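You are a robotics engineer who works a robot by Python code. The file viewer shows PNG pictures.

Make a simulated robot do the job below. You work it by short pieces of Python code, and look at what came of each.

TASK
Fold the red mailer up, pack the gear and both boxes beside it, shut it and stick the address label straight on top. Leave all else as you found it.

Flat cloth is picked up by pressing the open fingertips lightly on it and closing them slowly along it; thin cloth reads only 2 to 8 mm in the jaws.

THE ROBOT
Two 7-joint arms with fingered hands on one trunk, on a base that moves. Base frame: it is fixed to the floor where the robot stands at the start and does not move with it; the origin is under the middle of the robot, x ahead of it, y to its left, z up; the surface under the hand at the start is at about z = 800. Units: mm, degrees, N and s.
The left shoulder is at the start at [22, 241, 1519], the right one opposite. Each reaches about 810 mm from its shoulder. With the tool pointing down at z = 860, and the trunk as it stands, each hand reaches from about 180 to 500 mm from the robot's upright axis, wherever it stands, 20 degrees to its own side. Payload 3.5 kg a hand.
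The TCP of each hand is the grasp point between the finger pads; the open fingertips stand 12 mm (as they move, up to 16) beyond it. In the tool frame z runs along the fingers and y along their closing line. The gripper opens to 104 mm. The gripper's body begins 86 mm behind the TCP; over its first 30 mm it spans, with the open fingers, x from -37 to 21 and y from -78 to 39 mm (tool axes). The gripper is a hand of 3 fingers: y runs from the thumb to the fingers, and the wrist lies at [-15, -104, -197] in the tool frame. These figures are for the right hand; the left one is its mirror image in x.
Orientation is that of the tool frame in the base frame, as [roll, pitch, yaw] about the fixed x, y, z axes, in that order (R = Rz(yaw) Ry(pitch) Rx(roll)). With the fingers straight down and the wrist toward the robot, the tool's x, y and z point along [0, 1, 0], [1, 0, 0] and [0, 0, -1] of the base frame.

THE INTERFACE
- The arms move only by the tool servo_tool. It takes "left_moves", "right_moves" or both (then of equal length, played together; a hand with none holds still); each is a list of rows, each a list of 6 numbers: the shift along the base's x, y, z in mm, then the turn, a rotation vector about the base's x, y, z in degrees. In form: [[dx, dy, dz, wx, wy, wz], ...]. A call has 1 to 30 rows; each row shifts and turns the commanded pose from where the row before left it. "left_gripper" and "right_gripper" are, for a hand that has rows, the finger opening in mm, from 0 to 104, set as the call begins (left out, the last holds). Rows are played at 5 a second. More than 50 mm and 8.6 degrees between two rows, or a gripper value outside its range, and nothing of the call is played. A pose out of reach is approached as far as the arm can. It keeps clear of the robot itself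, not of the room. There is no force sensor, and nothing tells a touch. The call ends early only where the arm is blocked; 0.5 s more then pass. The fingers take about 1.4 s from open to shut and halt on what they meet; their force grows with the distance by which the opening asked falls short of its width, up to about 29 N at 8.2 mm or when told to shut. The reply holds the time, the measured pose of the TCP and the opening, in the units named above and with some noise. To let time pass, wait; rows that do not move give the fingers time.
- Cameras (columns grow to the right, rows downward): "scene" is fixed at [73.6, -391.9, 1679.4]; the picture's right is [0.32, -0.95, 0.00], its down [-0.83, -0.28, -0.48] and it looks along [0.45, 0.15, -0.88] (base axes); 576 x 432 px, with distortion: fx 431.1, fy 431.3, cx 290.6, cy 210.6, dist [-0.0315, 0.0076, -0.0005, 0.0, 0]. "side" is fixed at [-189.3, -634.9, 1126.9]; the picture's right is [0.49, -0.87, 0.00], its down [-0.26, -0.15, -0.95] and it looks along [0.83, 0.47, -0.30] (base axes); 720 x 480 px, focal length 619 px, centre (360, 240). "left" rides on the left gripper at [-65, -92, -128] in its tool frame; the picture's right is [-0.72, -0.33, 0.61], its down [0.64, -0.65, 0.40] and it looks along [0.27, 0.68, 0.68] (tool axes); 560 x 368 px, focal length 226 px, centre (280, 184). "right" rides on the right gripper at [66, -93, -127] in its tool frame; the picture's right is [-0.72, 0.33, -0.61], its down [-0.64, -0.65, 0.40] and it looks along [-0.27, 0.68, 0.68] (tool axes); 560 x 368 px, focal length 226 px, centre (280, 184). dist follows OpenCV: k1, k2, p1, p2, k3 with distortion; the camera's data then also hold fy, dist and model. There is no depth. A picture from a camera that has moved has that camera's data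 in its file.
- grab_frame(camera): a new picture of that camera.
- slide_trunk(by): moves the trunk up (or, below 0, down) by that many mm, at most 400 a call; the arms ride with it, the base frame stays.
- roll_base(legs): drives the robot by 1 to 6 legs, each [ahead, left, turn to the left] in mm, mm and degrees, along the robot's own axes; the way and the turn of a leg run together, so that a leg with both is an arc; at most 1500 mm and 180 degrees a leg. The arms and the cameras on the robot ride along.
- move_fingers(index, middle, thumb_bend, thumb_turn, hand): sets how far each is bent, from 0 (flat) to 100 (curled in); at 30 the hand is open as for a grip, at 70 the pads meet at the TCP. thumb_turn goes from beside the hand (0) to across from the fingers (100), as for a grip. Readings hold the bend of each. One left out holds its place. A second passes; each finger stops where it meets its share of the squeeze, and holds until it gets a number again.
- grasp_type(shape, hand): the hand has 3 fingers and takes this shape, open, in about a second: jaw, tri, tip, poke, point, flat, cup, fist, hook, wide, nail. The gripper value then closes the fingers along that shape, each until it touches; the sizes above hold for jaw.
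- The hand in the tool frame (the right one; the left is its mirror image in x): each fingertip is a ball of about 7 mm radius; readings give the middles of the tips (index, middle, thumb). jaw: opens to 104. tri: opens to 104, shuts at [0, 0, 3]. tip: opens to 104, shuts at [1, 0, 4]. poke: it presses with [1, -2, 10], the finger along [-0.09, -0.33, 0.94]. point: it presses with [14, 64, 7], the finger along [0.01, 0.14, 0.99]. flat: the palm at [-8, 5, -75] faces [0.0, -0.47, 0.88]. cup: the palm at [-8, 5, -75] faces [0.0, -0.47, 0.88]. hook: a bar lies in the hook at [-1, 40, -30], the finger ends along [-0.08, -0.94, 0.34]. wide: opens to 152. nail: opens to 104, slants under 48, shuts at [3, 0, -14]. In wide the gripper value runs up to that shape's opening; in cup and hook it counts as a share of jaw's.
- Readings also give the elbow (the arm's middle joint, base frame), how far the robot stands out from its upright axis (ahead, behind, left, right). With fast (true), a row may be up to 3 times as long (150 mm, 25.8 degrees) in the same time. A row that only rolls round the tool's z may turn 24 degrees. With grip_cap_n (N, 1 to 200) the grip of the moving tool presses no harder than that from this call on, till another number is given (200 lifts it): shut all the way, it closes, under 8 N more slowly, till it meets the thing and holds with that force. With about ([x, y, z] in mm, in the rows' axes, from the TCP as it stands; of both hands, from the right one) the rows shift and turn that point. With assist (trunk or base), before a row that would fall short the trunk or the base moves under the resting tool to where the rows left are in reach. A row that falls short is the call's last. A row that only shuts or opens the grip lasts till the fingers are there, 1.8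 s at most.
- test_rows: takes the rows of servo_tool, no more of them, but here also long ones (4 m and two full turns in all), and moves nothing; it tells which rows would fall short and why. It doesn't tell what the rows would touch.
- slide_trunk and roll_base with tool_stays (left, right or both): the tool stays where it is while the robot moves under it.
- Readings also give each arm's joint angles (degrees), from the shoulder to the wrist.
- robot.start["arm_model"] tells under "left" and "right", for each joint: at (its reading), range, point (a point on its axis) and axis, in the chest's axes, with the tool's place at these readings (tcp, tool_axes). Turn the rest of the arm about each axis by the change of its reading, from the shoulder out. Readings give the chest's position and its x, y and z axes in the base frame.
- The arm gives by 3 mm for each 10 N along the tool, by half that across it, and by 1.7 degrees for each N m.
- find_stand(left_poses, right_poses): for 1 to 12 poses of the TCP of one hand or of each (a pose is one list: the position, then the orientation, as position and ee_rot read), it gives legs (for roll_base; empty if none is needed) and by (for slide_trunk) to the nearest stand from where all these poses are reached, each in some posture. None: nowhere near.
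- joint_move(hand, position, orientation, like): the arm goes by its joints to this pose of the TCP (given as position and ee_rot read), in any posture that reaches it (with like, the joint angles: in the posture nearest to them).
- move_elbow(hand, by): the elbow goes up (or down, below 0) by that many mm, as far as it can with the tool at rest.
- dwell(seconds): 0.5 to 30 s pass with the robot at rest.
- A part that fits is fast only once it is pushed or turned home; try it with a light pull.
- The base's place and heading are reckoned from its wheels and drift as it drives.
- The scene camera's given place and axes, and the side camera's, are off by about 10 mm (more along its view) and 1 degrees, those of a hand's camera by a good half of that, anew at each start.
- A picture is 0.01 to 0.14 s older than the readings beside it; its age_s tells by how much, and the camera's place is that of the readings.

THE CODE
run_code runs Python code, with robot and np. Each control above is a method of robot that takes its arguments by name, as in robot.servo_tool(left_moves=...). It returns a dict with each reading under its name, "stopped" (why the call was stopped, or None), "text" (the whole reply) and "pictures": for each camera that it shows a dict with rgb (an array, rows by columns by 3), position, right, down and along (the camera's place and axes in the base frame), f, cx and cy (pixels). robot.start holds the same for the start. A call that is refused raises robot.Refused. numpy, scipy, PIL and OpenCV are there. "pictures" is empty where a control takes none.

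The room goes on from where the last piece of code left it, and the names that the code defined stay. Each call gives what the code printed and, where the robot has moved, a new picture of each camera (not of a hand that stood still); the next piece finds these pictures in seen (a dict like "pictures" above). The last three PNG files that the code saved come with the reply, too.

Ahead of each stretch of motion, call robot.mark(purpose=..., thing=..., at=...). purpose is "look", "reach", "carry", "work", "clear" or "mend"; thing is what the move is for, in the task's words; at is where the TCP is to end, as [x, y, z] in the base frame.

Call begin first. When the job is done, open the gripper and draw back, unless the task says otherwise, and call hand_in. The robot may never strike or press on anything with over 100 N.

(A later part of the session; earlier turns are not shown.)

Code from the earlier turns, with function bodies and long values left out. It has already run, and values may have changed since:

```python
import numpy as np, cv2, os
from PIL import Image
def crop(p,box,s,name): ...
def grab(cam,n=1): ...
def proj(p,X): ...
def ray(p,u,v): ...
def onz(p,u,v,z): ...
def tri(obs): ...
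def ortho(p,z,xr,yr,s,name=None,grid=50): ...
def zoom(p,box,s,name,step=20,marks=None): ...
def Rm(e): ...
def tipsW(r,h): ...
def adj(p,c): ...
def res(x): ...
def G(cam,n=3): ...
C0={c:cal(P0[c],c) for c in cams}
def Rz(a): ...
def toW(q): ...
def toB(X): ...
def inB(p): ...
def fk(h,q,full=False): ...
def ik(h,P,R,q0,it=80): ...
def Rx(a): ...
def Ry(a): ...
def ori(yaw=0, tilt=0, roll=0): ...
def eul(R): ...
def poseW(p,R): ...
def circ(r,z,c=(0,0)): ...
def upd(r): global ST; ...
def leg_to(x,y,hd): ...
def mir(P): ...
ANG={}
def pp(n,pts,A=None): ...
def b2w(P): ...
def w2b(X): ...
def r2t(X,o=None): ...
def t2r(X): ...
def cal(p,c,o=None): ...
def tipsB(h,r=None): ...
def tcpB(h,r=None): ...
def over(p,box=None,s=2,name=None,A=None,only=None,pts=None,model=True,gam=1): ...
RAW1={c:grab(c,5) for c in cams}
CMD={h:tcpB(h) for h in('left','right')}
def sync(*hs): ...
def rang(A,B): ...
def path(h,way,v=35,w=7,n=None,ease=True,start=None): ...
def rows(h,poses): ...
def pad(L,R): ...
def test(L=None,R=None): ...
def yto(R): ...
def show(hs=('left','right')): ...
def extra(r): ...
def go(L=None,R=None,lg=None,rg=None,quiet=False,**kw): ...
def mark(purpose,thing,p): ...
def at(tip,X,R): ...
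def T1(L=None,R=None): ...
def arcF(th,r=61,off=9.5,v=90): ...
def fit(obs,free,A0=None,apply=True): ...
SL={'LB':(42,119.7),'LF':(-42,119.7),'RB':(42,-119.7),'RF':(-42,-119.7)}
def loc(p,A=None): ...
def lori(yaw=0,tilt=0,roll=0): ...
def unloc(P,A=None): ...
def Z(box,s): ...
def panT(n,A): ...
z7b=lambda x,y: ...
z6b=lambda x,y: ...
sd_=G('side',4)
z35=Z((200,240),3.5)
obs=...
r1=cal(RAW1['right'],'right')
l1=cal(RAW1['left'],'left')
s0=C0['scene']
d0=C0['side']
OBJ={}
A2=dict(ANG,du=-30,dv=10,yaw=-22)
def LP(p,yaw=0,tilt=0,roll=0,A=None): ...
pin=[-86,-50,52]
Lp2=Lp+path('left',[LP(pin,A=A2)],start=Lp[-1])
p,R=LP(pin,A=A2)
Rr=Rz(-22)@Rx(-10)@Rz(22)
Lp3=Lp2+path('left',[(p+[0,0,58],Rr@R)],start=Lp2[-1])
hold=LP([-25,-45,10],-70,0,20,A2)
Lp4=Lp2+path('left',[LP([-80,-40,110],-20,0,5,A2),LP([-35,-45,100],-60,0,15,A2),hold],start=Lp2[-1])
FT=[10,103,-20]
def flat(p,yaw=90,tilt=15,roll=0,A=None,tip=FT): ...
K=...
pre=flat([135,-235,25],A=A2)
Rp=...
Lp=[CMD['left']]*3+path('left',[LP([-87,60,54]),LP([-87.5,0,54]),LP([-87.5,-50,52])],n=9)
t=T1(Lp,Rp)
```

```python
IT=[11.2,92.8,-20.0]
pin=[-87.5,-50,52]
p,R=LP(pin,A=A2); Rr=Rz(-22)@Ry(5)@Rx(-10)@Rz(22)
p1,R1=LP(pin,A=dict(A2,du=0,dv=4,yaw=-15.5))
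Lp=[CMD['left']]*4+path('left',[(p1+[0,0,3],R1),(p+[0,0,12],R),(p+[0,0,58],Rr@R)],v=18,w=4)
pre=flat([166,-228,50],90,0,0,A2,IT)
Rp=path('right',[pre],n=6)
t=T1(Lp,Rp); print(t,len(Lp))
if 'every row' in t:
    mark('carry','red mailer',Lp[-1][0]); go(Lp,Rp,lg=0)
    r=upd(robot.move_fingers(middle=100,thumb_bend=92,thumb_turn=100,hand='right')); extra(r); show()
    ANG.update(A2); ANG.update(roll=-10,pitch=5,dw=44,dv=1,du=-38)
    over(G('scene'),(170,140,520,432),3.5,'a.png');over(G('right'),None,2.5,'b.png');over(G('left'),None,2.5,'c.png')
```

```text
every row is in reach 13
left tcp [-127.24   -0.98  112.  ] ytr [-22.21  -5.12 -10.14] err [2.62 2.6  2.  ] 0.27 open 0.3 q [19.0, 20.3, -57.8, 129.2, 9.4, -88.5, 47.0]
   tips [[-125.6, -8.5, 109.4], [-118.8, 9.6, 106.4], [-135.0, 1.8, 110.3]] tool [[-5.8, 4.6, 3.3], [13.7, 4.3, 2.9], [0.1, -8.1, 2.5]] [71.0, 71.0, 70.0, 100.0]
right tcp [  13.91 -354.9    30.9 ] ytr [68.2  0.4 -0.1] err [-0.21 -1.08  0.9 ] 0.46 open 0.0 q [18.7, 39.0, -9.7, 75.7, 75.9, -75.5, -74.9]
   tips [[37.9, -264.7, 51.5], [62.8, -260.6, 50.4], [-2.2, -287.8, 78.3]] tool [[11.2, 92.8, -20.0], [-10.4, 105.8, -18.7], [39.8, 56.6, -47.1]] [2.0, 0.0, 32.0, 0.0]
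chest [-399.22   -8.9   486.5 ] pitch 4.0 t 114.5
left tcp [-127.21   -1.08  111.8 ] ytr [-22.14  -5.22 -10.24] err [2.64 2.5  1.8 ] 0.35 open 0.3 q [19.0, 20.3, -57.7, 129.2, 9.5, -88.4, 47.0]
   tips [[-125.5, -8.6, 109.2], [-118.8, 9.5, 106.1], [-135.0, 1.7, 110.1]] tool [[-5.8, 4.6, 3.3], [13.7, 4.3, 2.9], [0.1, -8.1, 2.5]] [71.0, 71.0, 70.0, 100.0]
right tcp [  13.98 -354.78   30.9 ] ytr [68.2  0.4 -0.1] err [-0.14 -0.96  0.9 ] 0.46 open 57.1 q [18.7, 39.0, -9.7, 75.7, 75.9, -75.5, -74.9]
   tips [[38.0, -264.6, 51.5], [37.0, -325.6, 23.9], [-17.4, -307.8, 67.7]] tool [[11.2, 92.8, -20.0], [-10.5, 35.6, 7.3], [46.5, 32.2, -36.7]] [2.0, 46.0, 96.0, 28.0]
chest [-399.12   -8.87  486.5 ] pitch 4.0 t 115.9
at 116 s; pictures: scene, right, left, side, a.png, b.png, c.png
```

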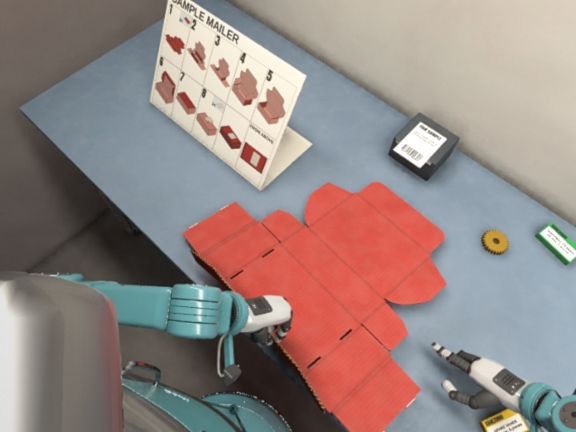

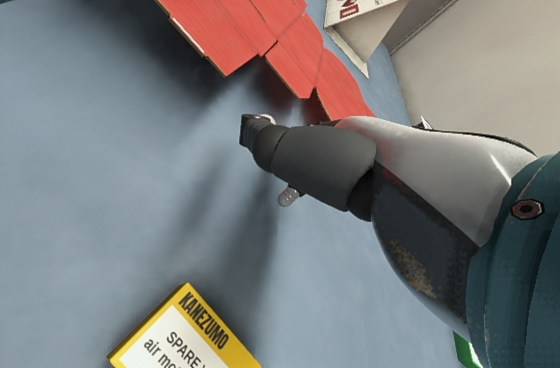

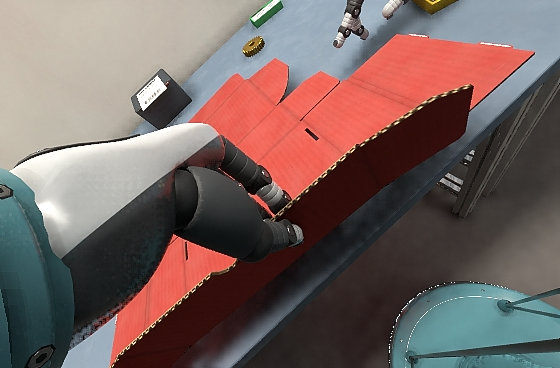

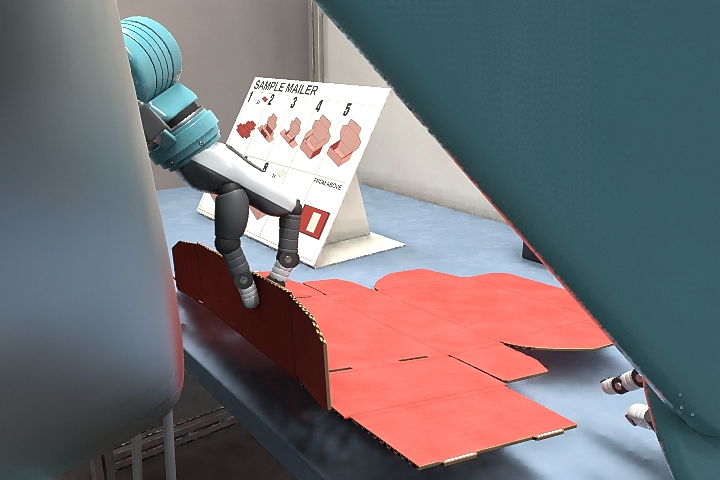

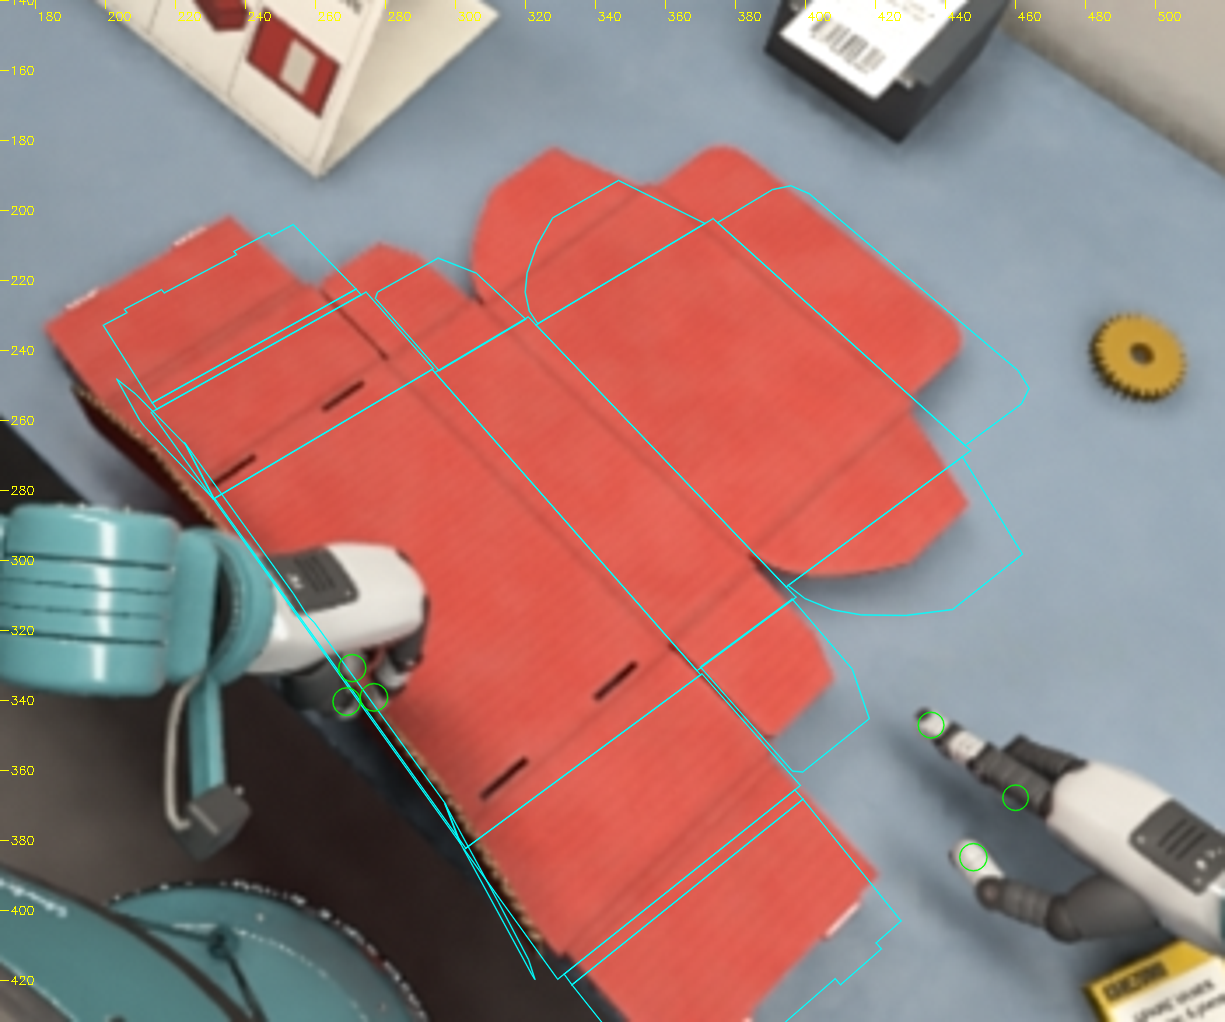

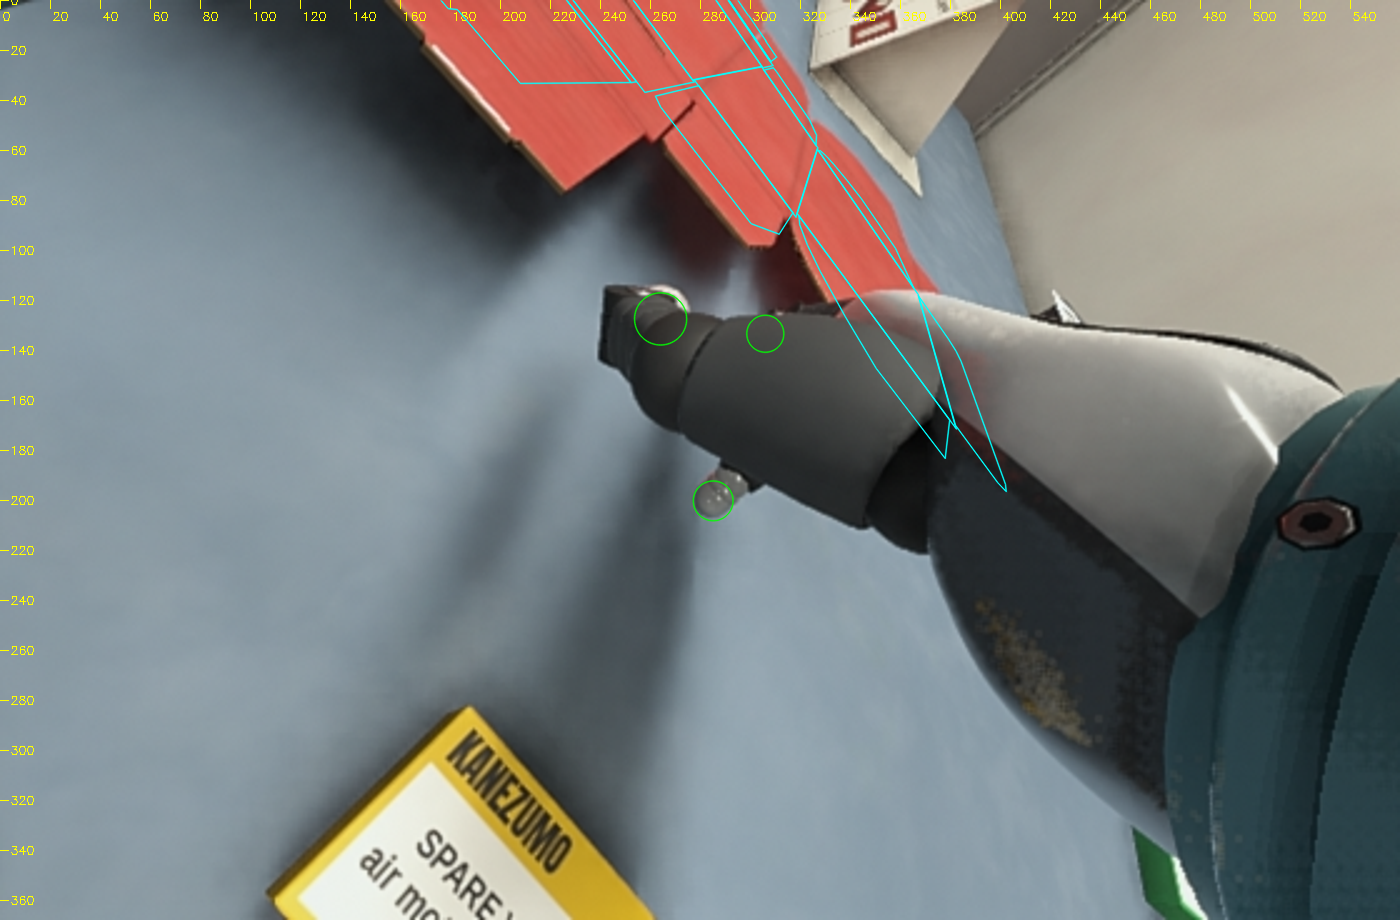

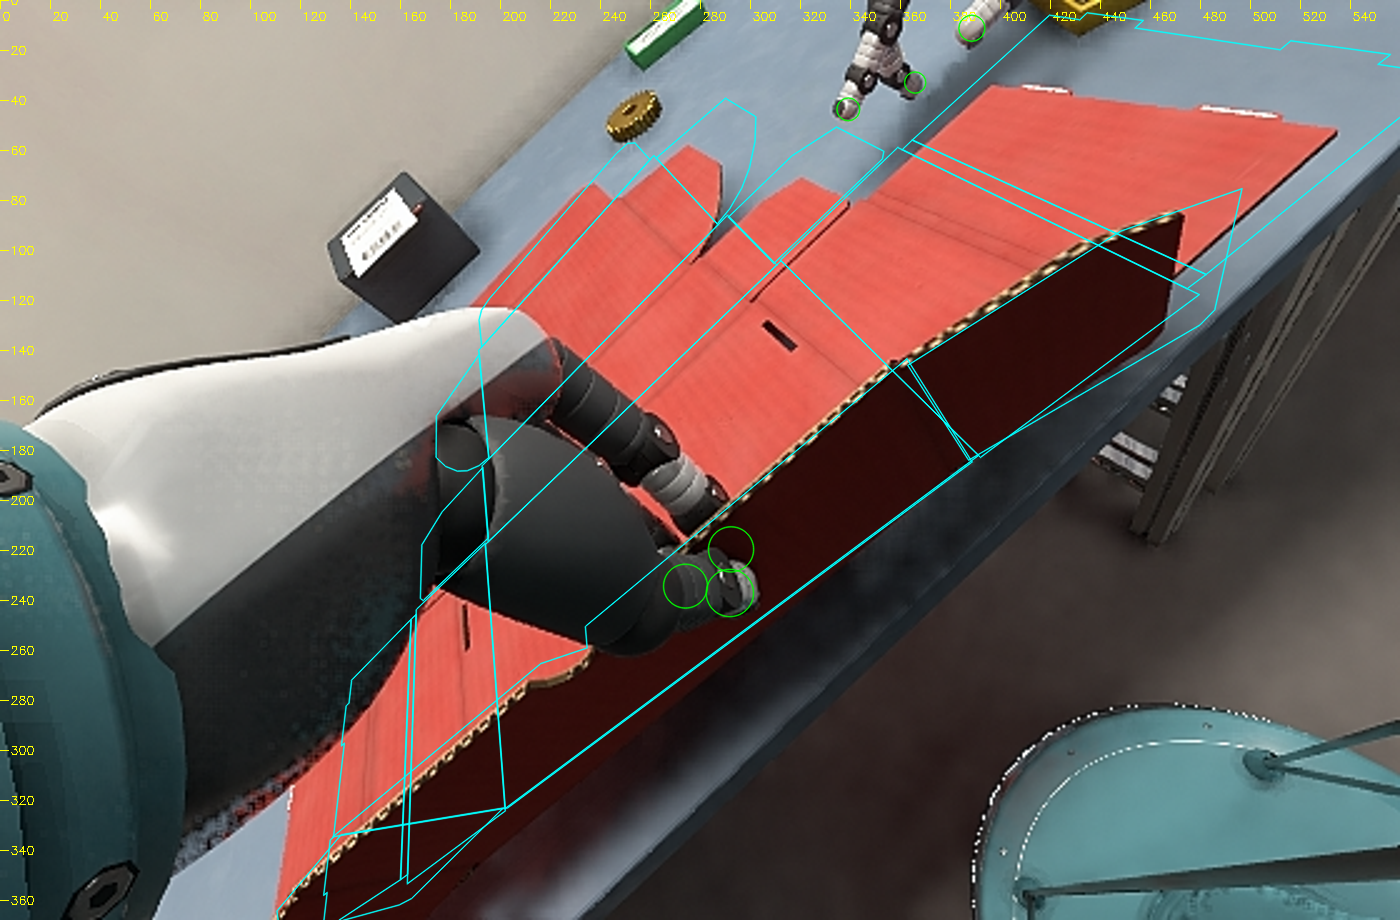

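```python
sc=G('scene');lf=G('left');rt=G('right');sd_=G('side')
zs=Z((170,140),3.5); z25=Z((0,0),2.5)
obs=[(sc,'iL',(73.5,281.5),zs(229,215)),(sc,'iL',(-73.5,281.5),zs(45,326)),(sc,'base',SL['LB'],zs(343,396)),(sc,'base',SL['RB'],zs(615,681)),(sc,'base',SL['RF'],zs(504,779)),(sc,'dL',(280,181),zs(554,147)),(sc,'dR',(280,-181),zs(969,503)),(sc,'dR',(221,-181),zs(910,563)),(sc,'eBR',(136.5,-198.5),zs(835,678)),(sc,'eBL',(136.5,198.5),zs(380,243)),(sc,'iR',(73.5,-281.5),zs(879,874)),(sc,'lid',(156.5,-115.5),zs(751,553)),
(lf,'dR',(280,-181),z25(688,145)),(lf,'dR',(221,-181),z25(721,164)),(lf,'eBR',(136.5,-198.5),z25(802,178)),(lf,'iR',(73.5,-281.5),z25(992,85)),(lf,'iR',(-73.5,-281.5),z25(1338,129)),(lf,'base',SL['RB'],z25(779,335)),(lf,'lid',(156.5,-115.5),z25(692,263)),(lf,'eFR',(-136.5,-198.5),z25(1183,214)),
(rt,'iR',(73.5,-281.5),z25(565,190)),(rt,'eBR',(136.5,-198.5),z25(752,246)),(sd_,'iR',(73.5,-281.5),(577,425)),(sd_,'iR',(-73.5,-281.5),(418,465)),(sd_,'base',SL['RB'],(413,358.5)),(sd_,'eBR',(136.5,-198.5),(549,371))]
fit(obs,['du','dv','dw','yaw','pitch','roll','B','lid','oR','iR','oL','F','dR'])
for n,q in(('lid',(166,-115)),('dR',(166,-141)),('eBR',(150,-150)),('eBR',(136,-198)),('iR',(73,-281)),('iR',(-73,-281)),('tuck',(379,100)),('iL',(73,281))): print(n,q,pp(n,[q])[0])
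over(rt,(140,0,460,240),4,'b.png'); over(sd_,(160,230,680,480),3,'a.png')
```

```text
{'du': (-41.2, 0.3), 'dv': (18.3, 0.2), 'dw': (42.5, 0.7), 'yaw': (-17.0, 0.1), 'pitch': (8.0, 0.2), 'roll': (-6.0, 0.3), 'B': (3.6, 0.8), 'lid': (1.2, 1.5), 'oR': (-0.5, 254.1), 'iR': (0.8, 543.2), 'oL': (-0.3, 0.9), 'F': (81.3, 0.7), 'dR': (0.3, 1.7)} res [0.6 0.3 0.4 0.4 0.5 0.2 0.8 0.4 0.5 0.4 0.2 0.3 0.2 0.4 0.4 1.5 1.1 1.5 1.4 0.4 1.6 1.9 1.2 1.4 0.8 0.6]
lid (166, -115) [  84.93 -139.31   36.84]
dR (166, -141) [  77.74 -164.14   39.64]
eBR (150, -150) [  59.91 -168.19   41.46]
eBR (136, -198) [  33.24 -210.05   47.5 ]
iR (73, -281) [ -50.01 -271.34   60.93]
iR (-73, -281) [-188.26 -229.06   81.29]
tuck (379, 100) [348.4    5.68   2.77]
iL (73, 281) [105.61 265.51   2.57]
at 116 s; pictures: b.png, a.png
```

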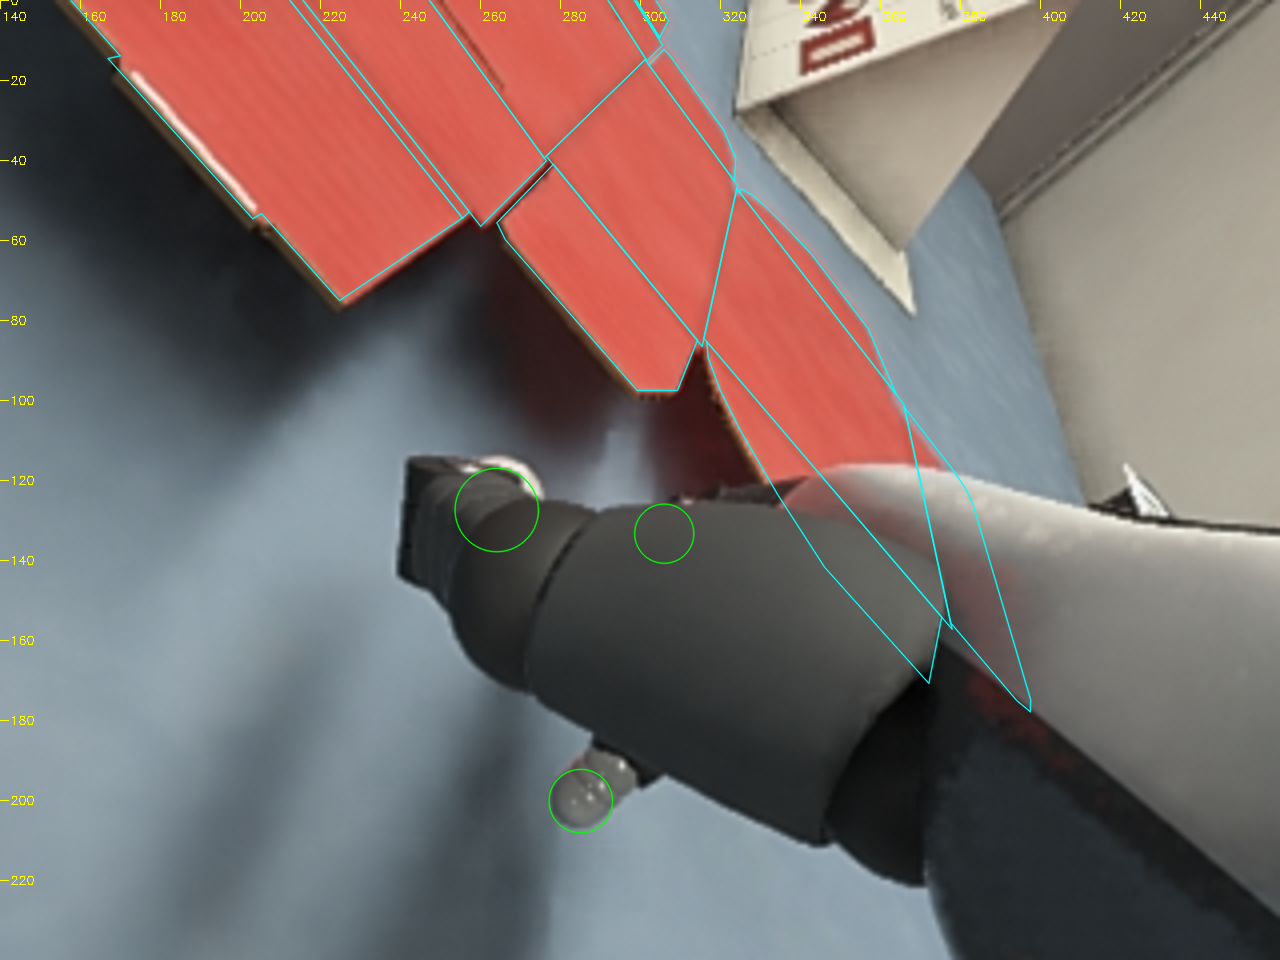

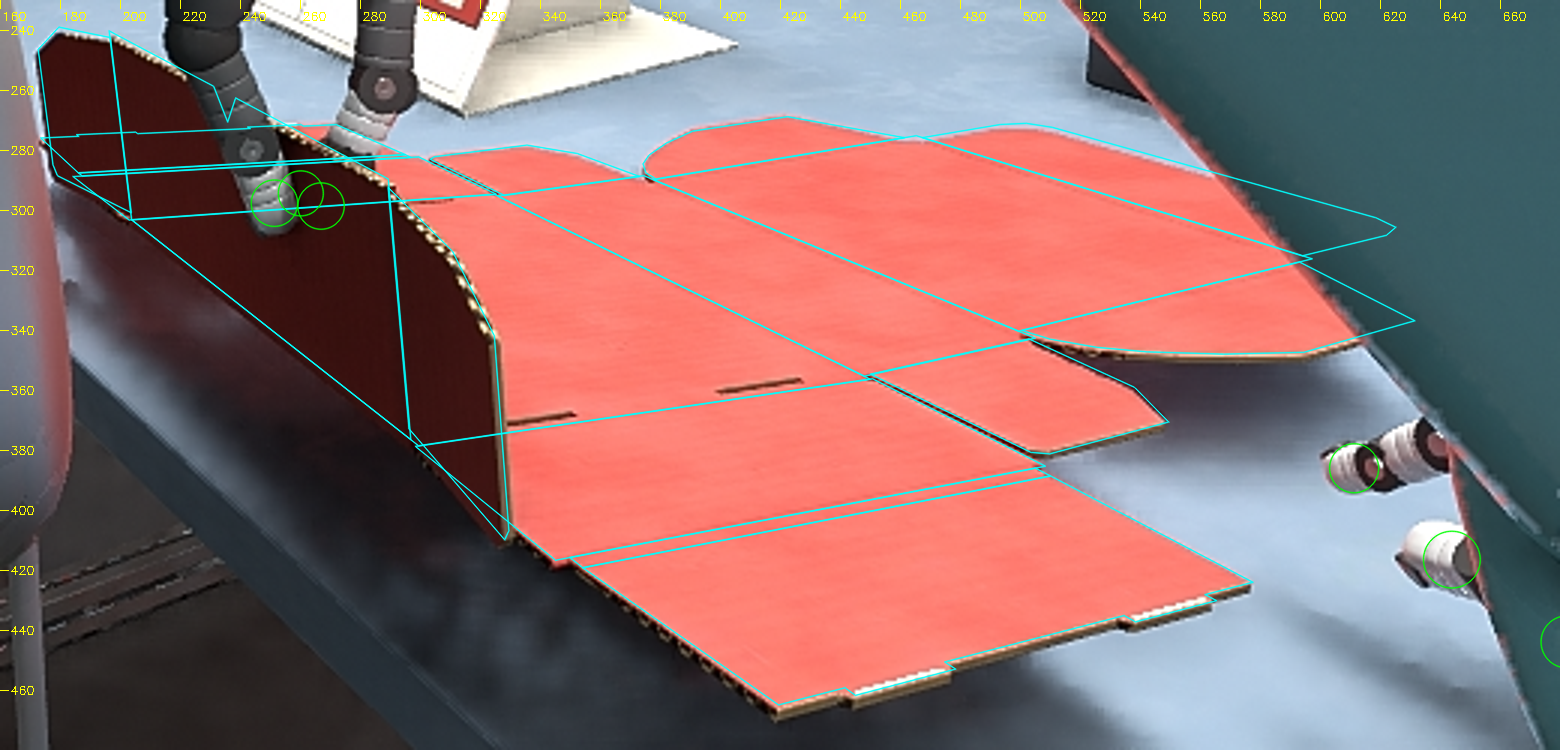

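```python
mark('reach','red mailer',flat([166,-112,14],90,0,0,A2,IT)[0])
r=upd(robot.grasp_type(shape='point',hand='right')); extra(r); show(['right'])
r=upd(robot.move_fingers(index=0,hand='right')); extra(r); show(['right'])
a=over(G('scene'),(400,300,576,432),5,None,model=False); b=over(G('left'),(300,0,476,132),5,None,model=False)
Image.fromarray(np.hstack([a,b])).save('a.png')
```

```text
right tcp [  14.01 -354.88   30.9 ] ytr [68.2  0.4 -0.1] err [-0.12 -1.06  0.9 ] 0.46 open 0.1 q [18.7, 39.0, -9.7, 75.7, 75.9, -75.5, -74.9]
   tips [[25.4, -290.2, 31.3], [20.8, -366.0, 84.6], [8.3, -318.4, 57.4]] tool [[13.4, 64.3, 0.0], [-10.5, -7.4, -53.7], [18.8, 31.9, -26.3]] [28.0, 98.0, 99.0, 76.0]
chest [-399.22   -8.9   486.5 ] pitch 4.0 t 116.8
right tcp [  13.98 -354.78   30.9 ] ytr [68.2  0.4 -0.1] err [-0.14 -0.96  0.9 ] 0.46 open 43.3 q [18.7, 39.0, -9.7, 75.7, 75.9, -75.5, -74.9]
   tips [[35.5, -271.6, 45.4], [21.3, -365.1, 88.6], [9.3, -320.0, 57.6]] tool [[10.9, 85.3, -13.9], [-10.7, -6.5, -57.7], [17.2, 30.8, -26.5]] [8.0, 100.0, 98.0, 87.0]
chest [-399.12   -8.87  486.5 ] pitch 4.0 t 118.1
at 118 s; pictures: scene, right, side, a.png
```

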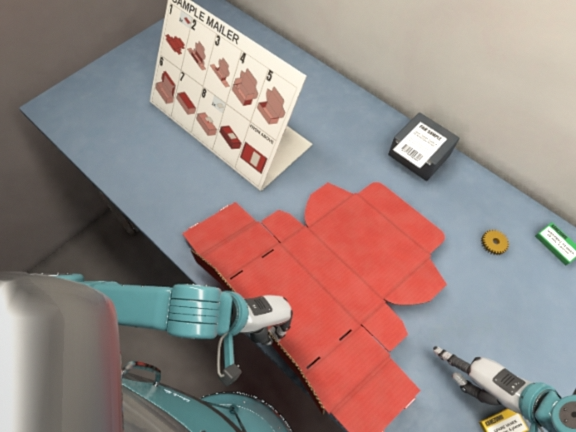

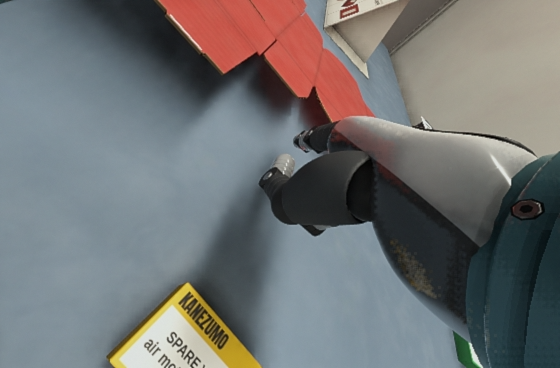

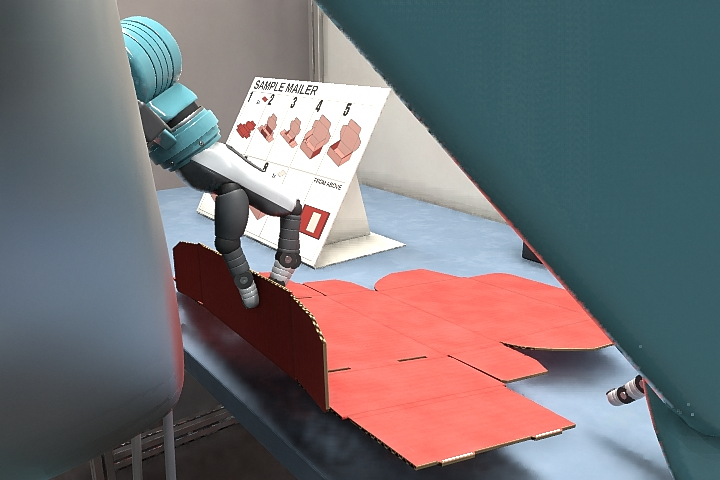

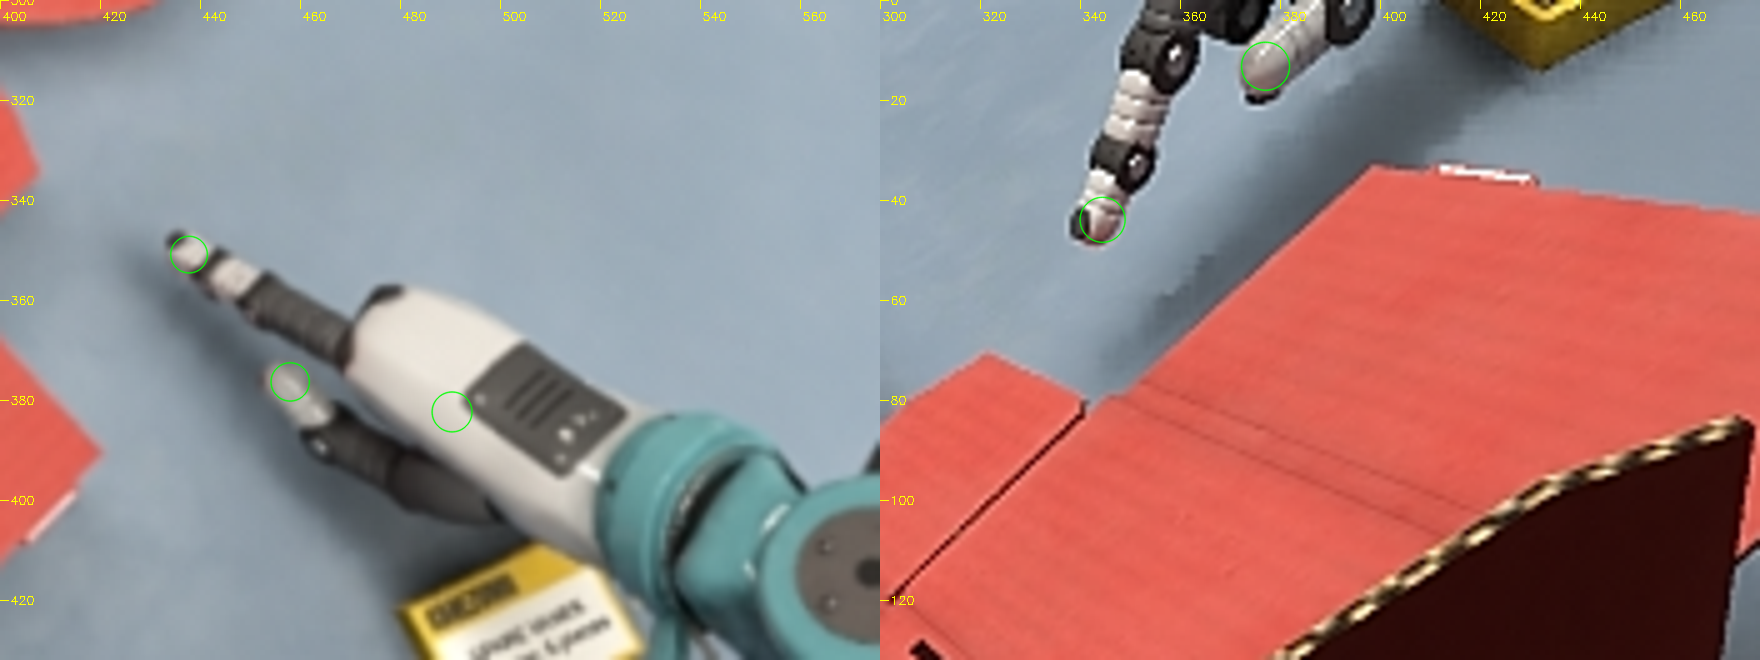

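```python
IT=[11,87,-15.]
def ftip(X,yawB,tilt,roll=0,tip=None): return at(IT if tip is None else tip,X,ori(yawB,tilt,roll))
def lidxy(u,v,w,A=None):
    X=pp('lid',[(u,v)],A)[0]; X[2]=w; return X
Rp=path('right',[ftip(lidxy(168,-205,16),73,4),ftip(lidxy(168,-160,13),73,4),ftip(lidxy(168,-110,13),73,4)],v=25)
n0=len(Rp)
A3=dict(yaw=-20,F=83,eFR=-7,eFL=-7,hz=1); pinB=np.array([-134,-2,52.])
c=pinB-Rz(-20)@np.array(pin); A3.update(du=c[0],dv=c[1]); print(A3)
Lp=[CMD['left']]*n0+path('left',[(pinB-[2.5,2.5,0],ori(-25,0,0))],n=6)
Rp+=path('right',[ftip(lidxy(168,-110,13,A3),70,4)],n=6,start=Rp[-1])
t=T1(Lp,Rp); print(t,len(Lp))
if 'every row' in t:
    mark('reach','red mailer',Rp[-1][0]); go(Lp,Rp)
    ANG.clear(); ANG.update(A3); ANG['B']=13
    over(G('scene'),(170,140,520,432),3.5,'a.png');over(G('right'),(140,0,460,240),4,'b.png');over(G('side'),(160,230,680,480),3,'c.png')
```

```text
{'yaw': -20, 'F': 83, 'eFR': -7, 'eFL': -7, 'hz': 1, 'du': np.float64(-34.67588851494959), 'dv': np.float64(15.057868498299406)}
every row is in reach 14
left tcp [-135.27   -4.4    54.  ] ytr [-25.   -0.2  -0.2] err [1.23 0.1  2.  ] 0.28 open 0.3 q [16.1, 20.5, -67.6, 121.5, -7.1, -80.4, 46.6]
   tips [[-133.5, -11.9, 50.0], [-128.1, 4.6, 50.2], [-141.9, -2.5, 50.7]] tool [[-6.0, 4.8, 4.0], [11.2, 2.7, 3.8], [-1.1, -6.8, 3.3]] [70.0, 71.0, 70.0, 100.0]
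right tcp [  64.07 -228.51   -6.2 ] ytr [70.61  3.9  -0.1 ] err [-2.51  1.59  1.83] 0.62 open 59.1 q [29.1, 23.1, -18.9, 63.3, 68.1, -68.5, -75.1]
   tips [[87.7, -129.7, 35.8], [70.6, -241.8, 50.9], [57.4, -195.5, 22.3]] tool [[10.5, 103.7, -35.0], [-10.7, -6.5, -57.7], [17.2, 30.8, -26.5]] [0.0, 100.0, 98.0, 87.0]
chest [-399.24   -8.8   486.2 ] pitch 4.0 t 122.4
at 122 s; pictures: scene, right, left, side, a.png, b.png, c.png
```

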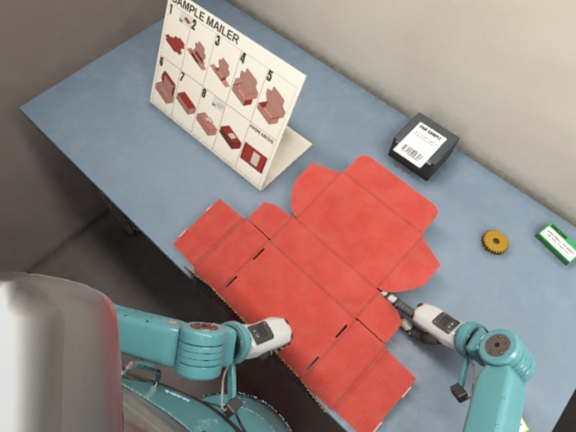

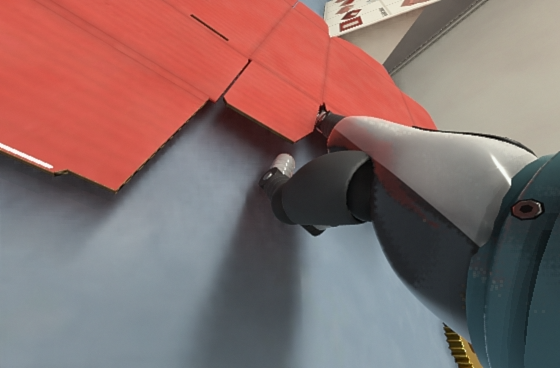

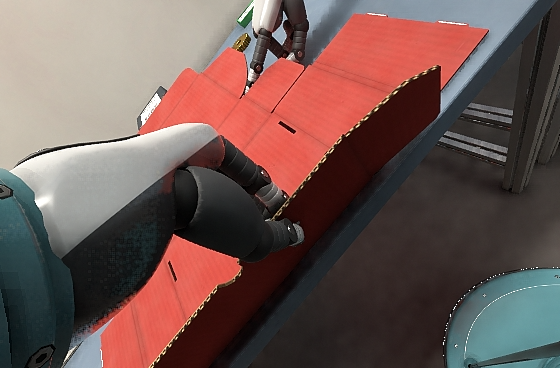

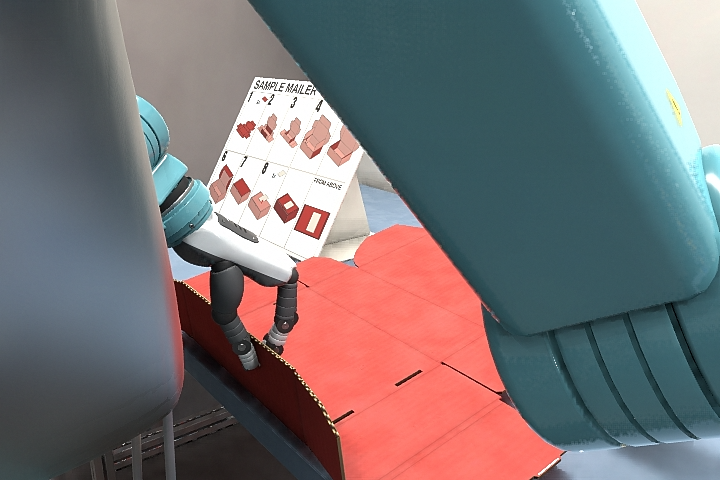

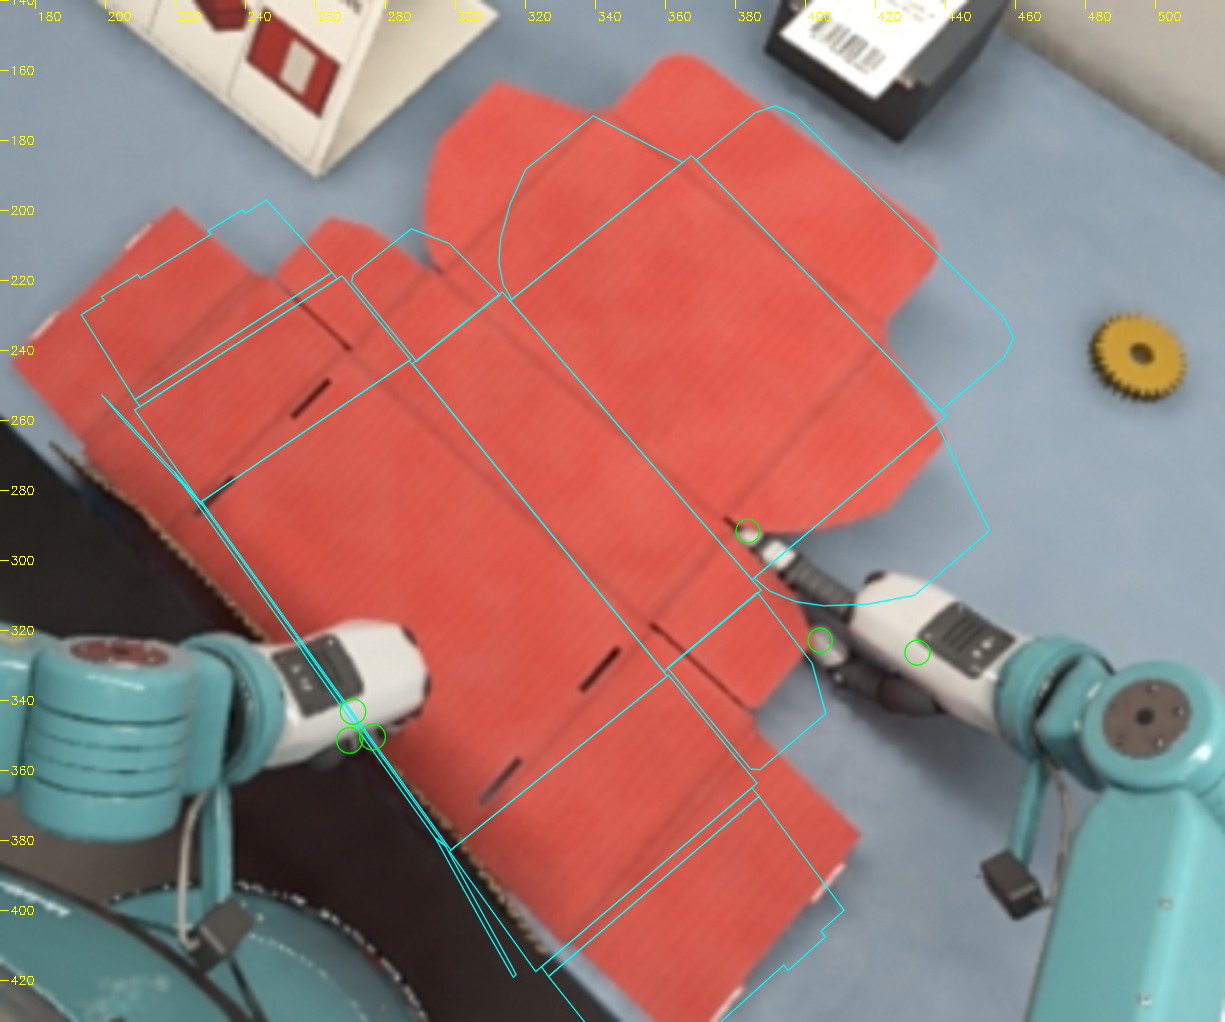

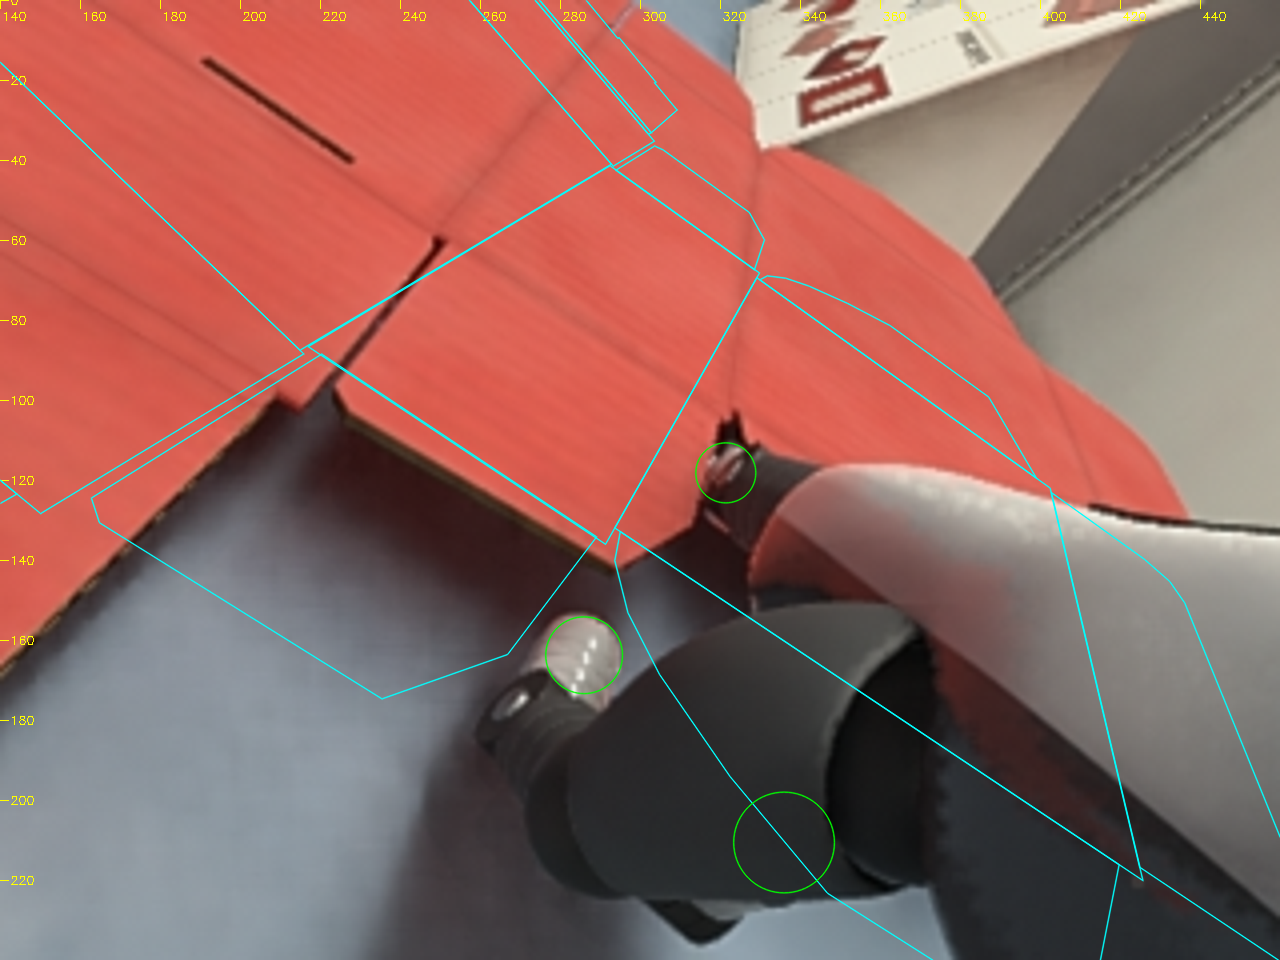

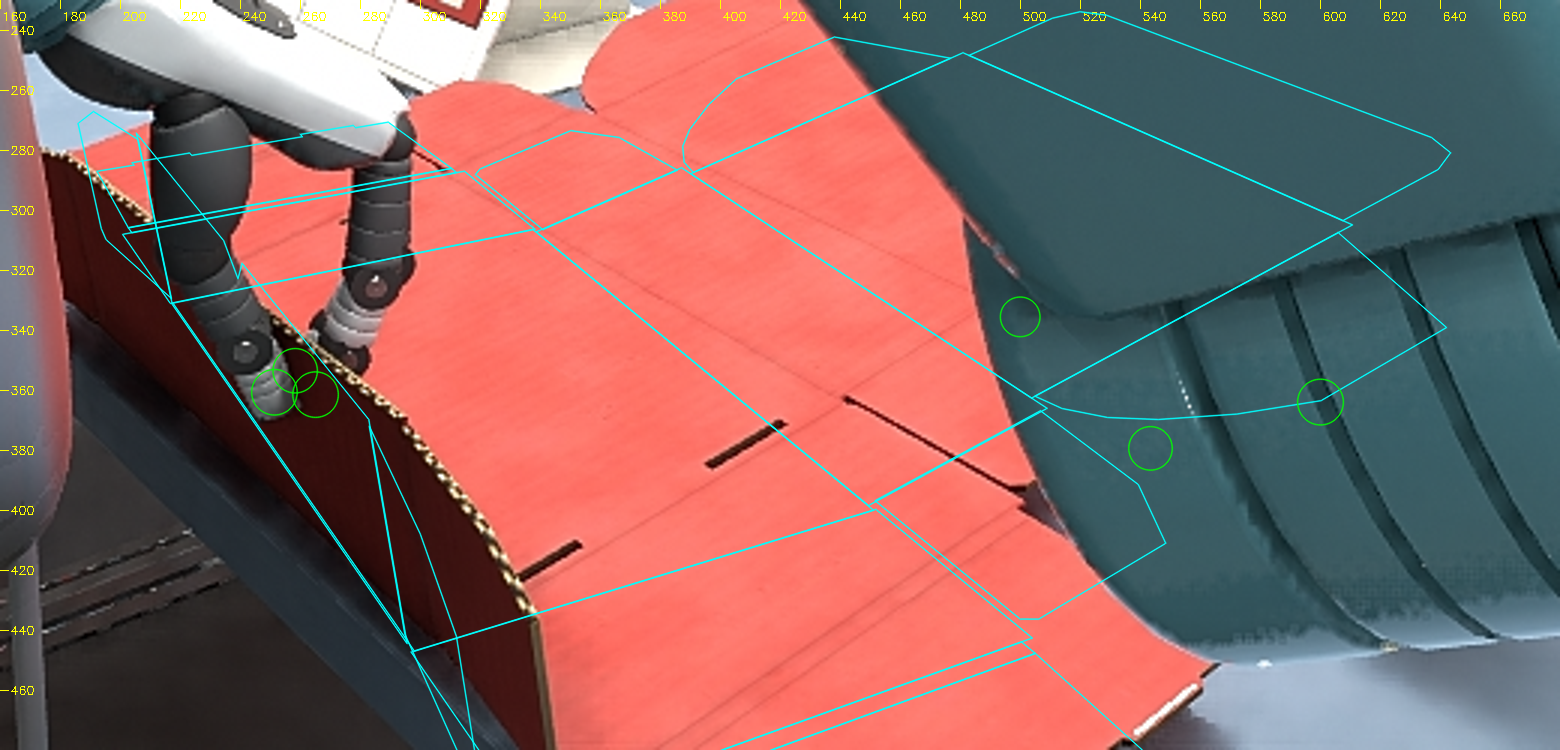

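```python
sc=G('scene');lf=G('left');rt=G('right');sd_=G('side')
z4=Z((140,0),4); z3=Z((160,230),3)
obs=[(sc,'iL',(73.5,281.5),zs(176,206)),(sc,'iL',(-73.5,281.5),zs(12,362)),(sc,'base',SL['LB'],zs(311,399)),(sc,'base',SL['RB'],zs(600,669)),(sc,'base',SL['RF'],zs(501,781)),(sc,'dL',(280,181),zs(498,81)),(sc,'dR',(280,-181),zs(947,434)),(sc,'dR',(221,-181),zs(888,511)),(sc,'eBL',(136.5,198.5),zs(330,216)),(sc,'iR',(73.5,-281.5),zs(862,833)),(sc,'lid',(156.5,-115.5),zs(725,517)),(sc,'base',(81.5,-123.5),zs(653,624)),
(rt,'base',SL['RB'],z4(278,110)),(rt,'base',(81.5,-123.5),z4(440,238)),(rt,'eBR',(136.5,-198.5),z4(615,568)),(rt,'lid',(156.5,-115.5),z4(735,410)),(rt,'oR',(81,-203),z4(300,408)),
(sd_,'base',SL['RB'],z3(747,444)),(sd_,'base',(81.5,-123.5),z3(845,398)),(sd_,'eFR',(-136.5,-198.5),z3(534,617)),(lf,'iR',(73.5,-281.5),(354,14)),(lf,'iR',(-73.5,-281.5),(490,29)),(lf,'base',SL['RB'],(287,127)),(lf,'eFR',(-136.5,-198.5),(439,66))]
fit(obs,['du','dv','dw','yaw','pitch','roll','B','lid','oR','oL','F','dR','eBR'])
def inP(n,X,A=None):
    R,t=panT(n,ANG if A is None else A); return (np.array(X)-t)@R
print('index,middle,thumb in the back wall frame',inP('B',tipsB('right')))
for q in((-80,-126),(-80,126),(80,126),(80,-126)): print(q,pp('base',[q])[0])
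over(rt,(240,60,400,200),7,'b.png',model=False); over(lf,(200,10,340,140),8,'a.png',model=False); over(sc,(340,250,460,360),9,'c.png',model=False)
```

```text
{'du': (-42.6, 0.3), 'dv': (29.1, 0.3), 'dw': (12.0, 0.9), 'yaw': (-11.2, 0.1), 'pitch': (-10.0, 0.2), 'roll': (-0.5, 0.3), 'B': (1.5, 0.6), 'lid': (-0.1, 1.8), 'oR': (-0.0, 0.4), 'oL': (1.3, 1.3), 'F': (93.7, 0.5), 'dR': (1.4, 4.2), 'eBR': (0.2, 0.6)} res [0.2 0.3 0.3 0.4 0.6 0.1 0.3 1.2 0.1 0.3 0.4 1.2 2.1 1.  0.2 0.1 0.1 0.4 1.4 0.8 1.8 2.  1.8 0.9]
index,middle,thumb in the back wall frame [[ 160.14 -130.4    -7.36]
 [ 168.04 -243.89    5.54]
 [ 140.86 -200.76  -17.79]]
(-80, -126) [-144.54  -79.24   -0.8 ]
(-80, 126) [-95.32 167.9   -2.97]
(80, 126) [ 59.25 137.35  24.84]
(80, -126) [  10.03 -109.78   27.  ]
at 122 s; pictures: b.png, a.png, c.png
```

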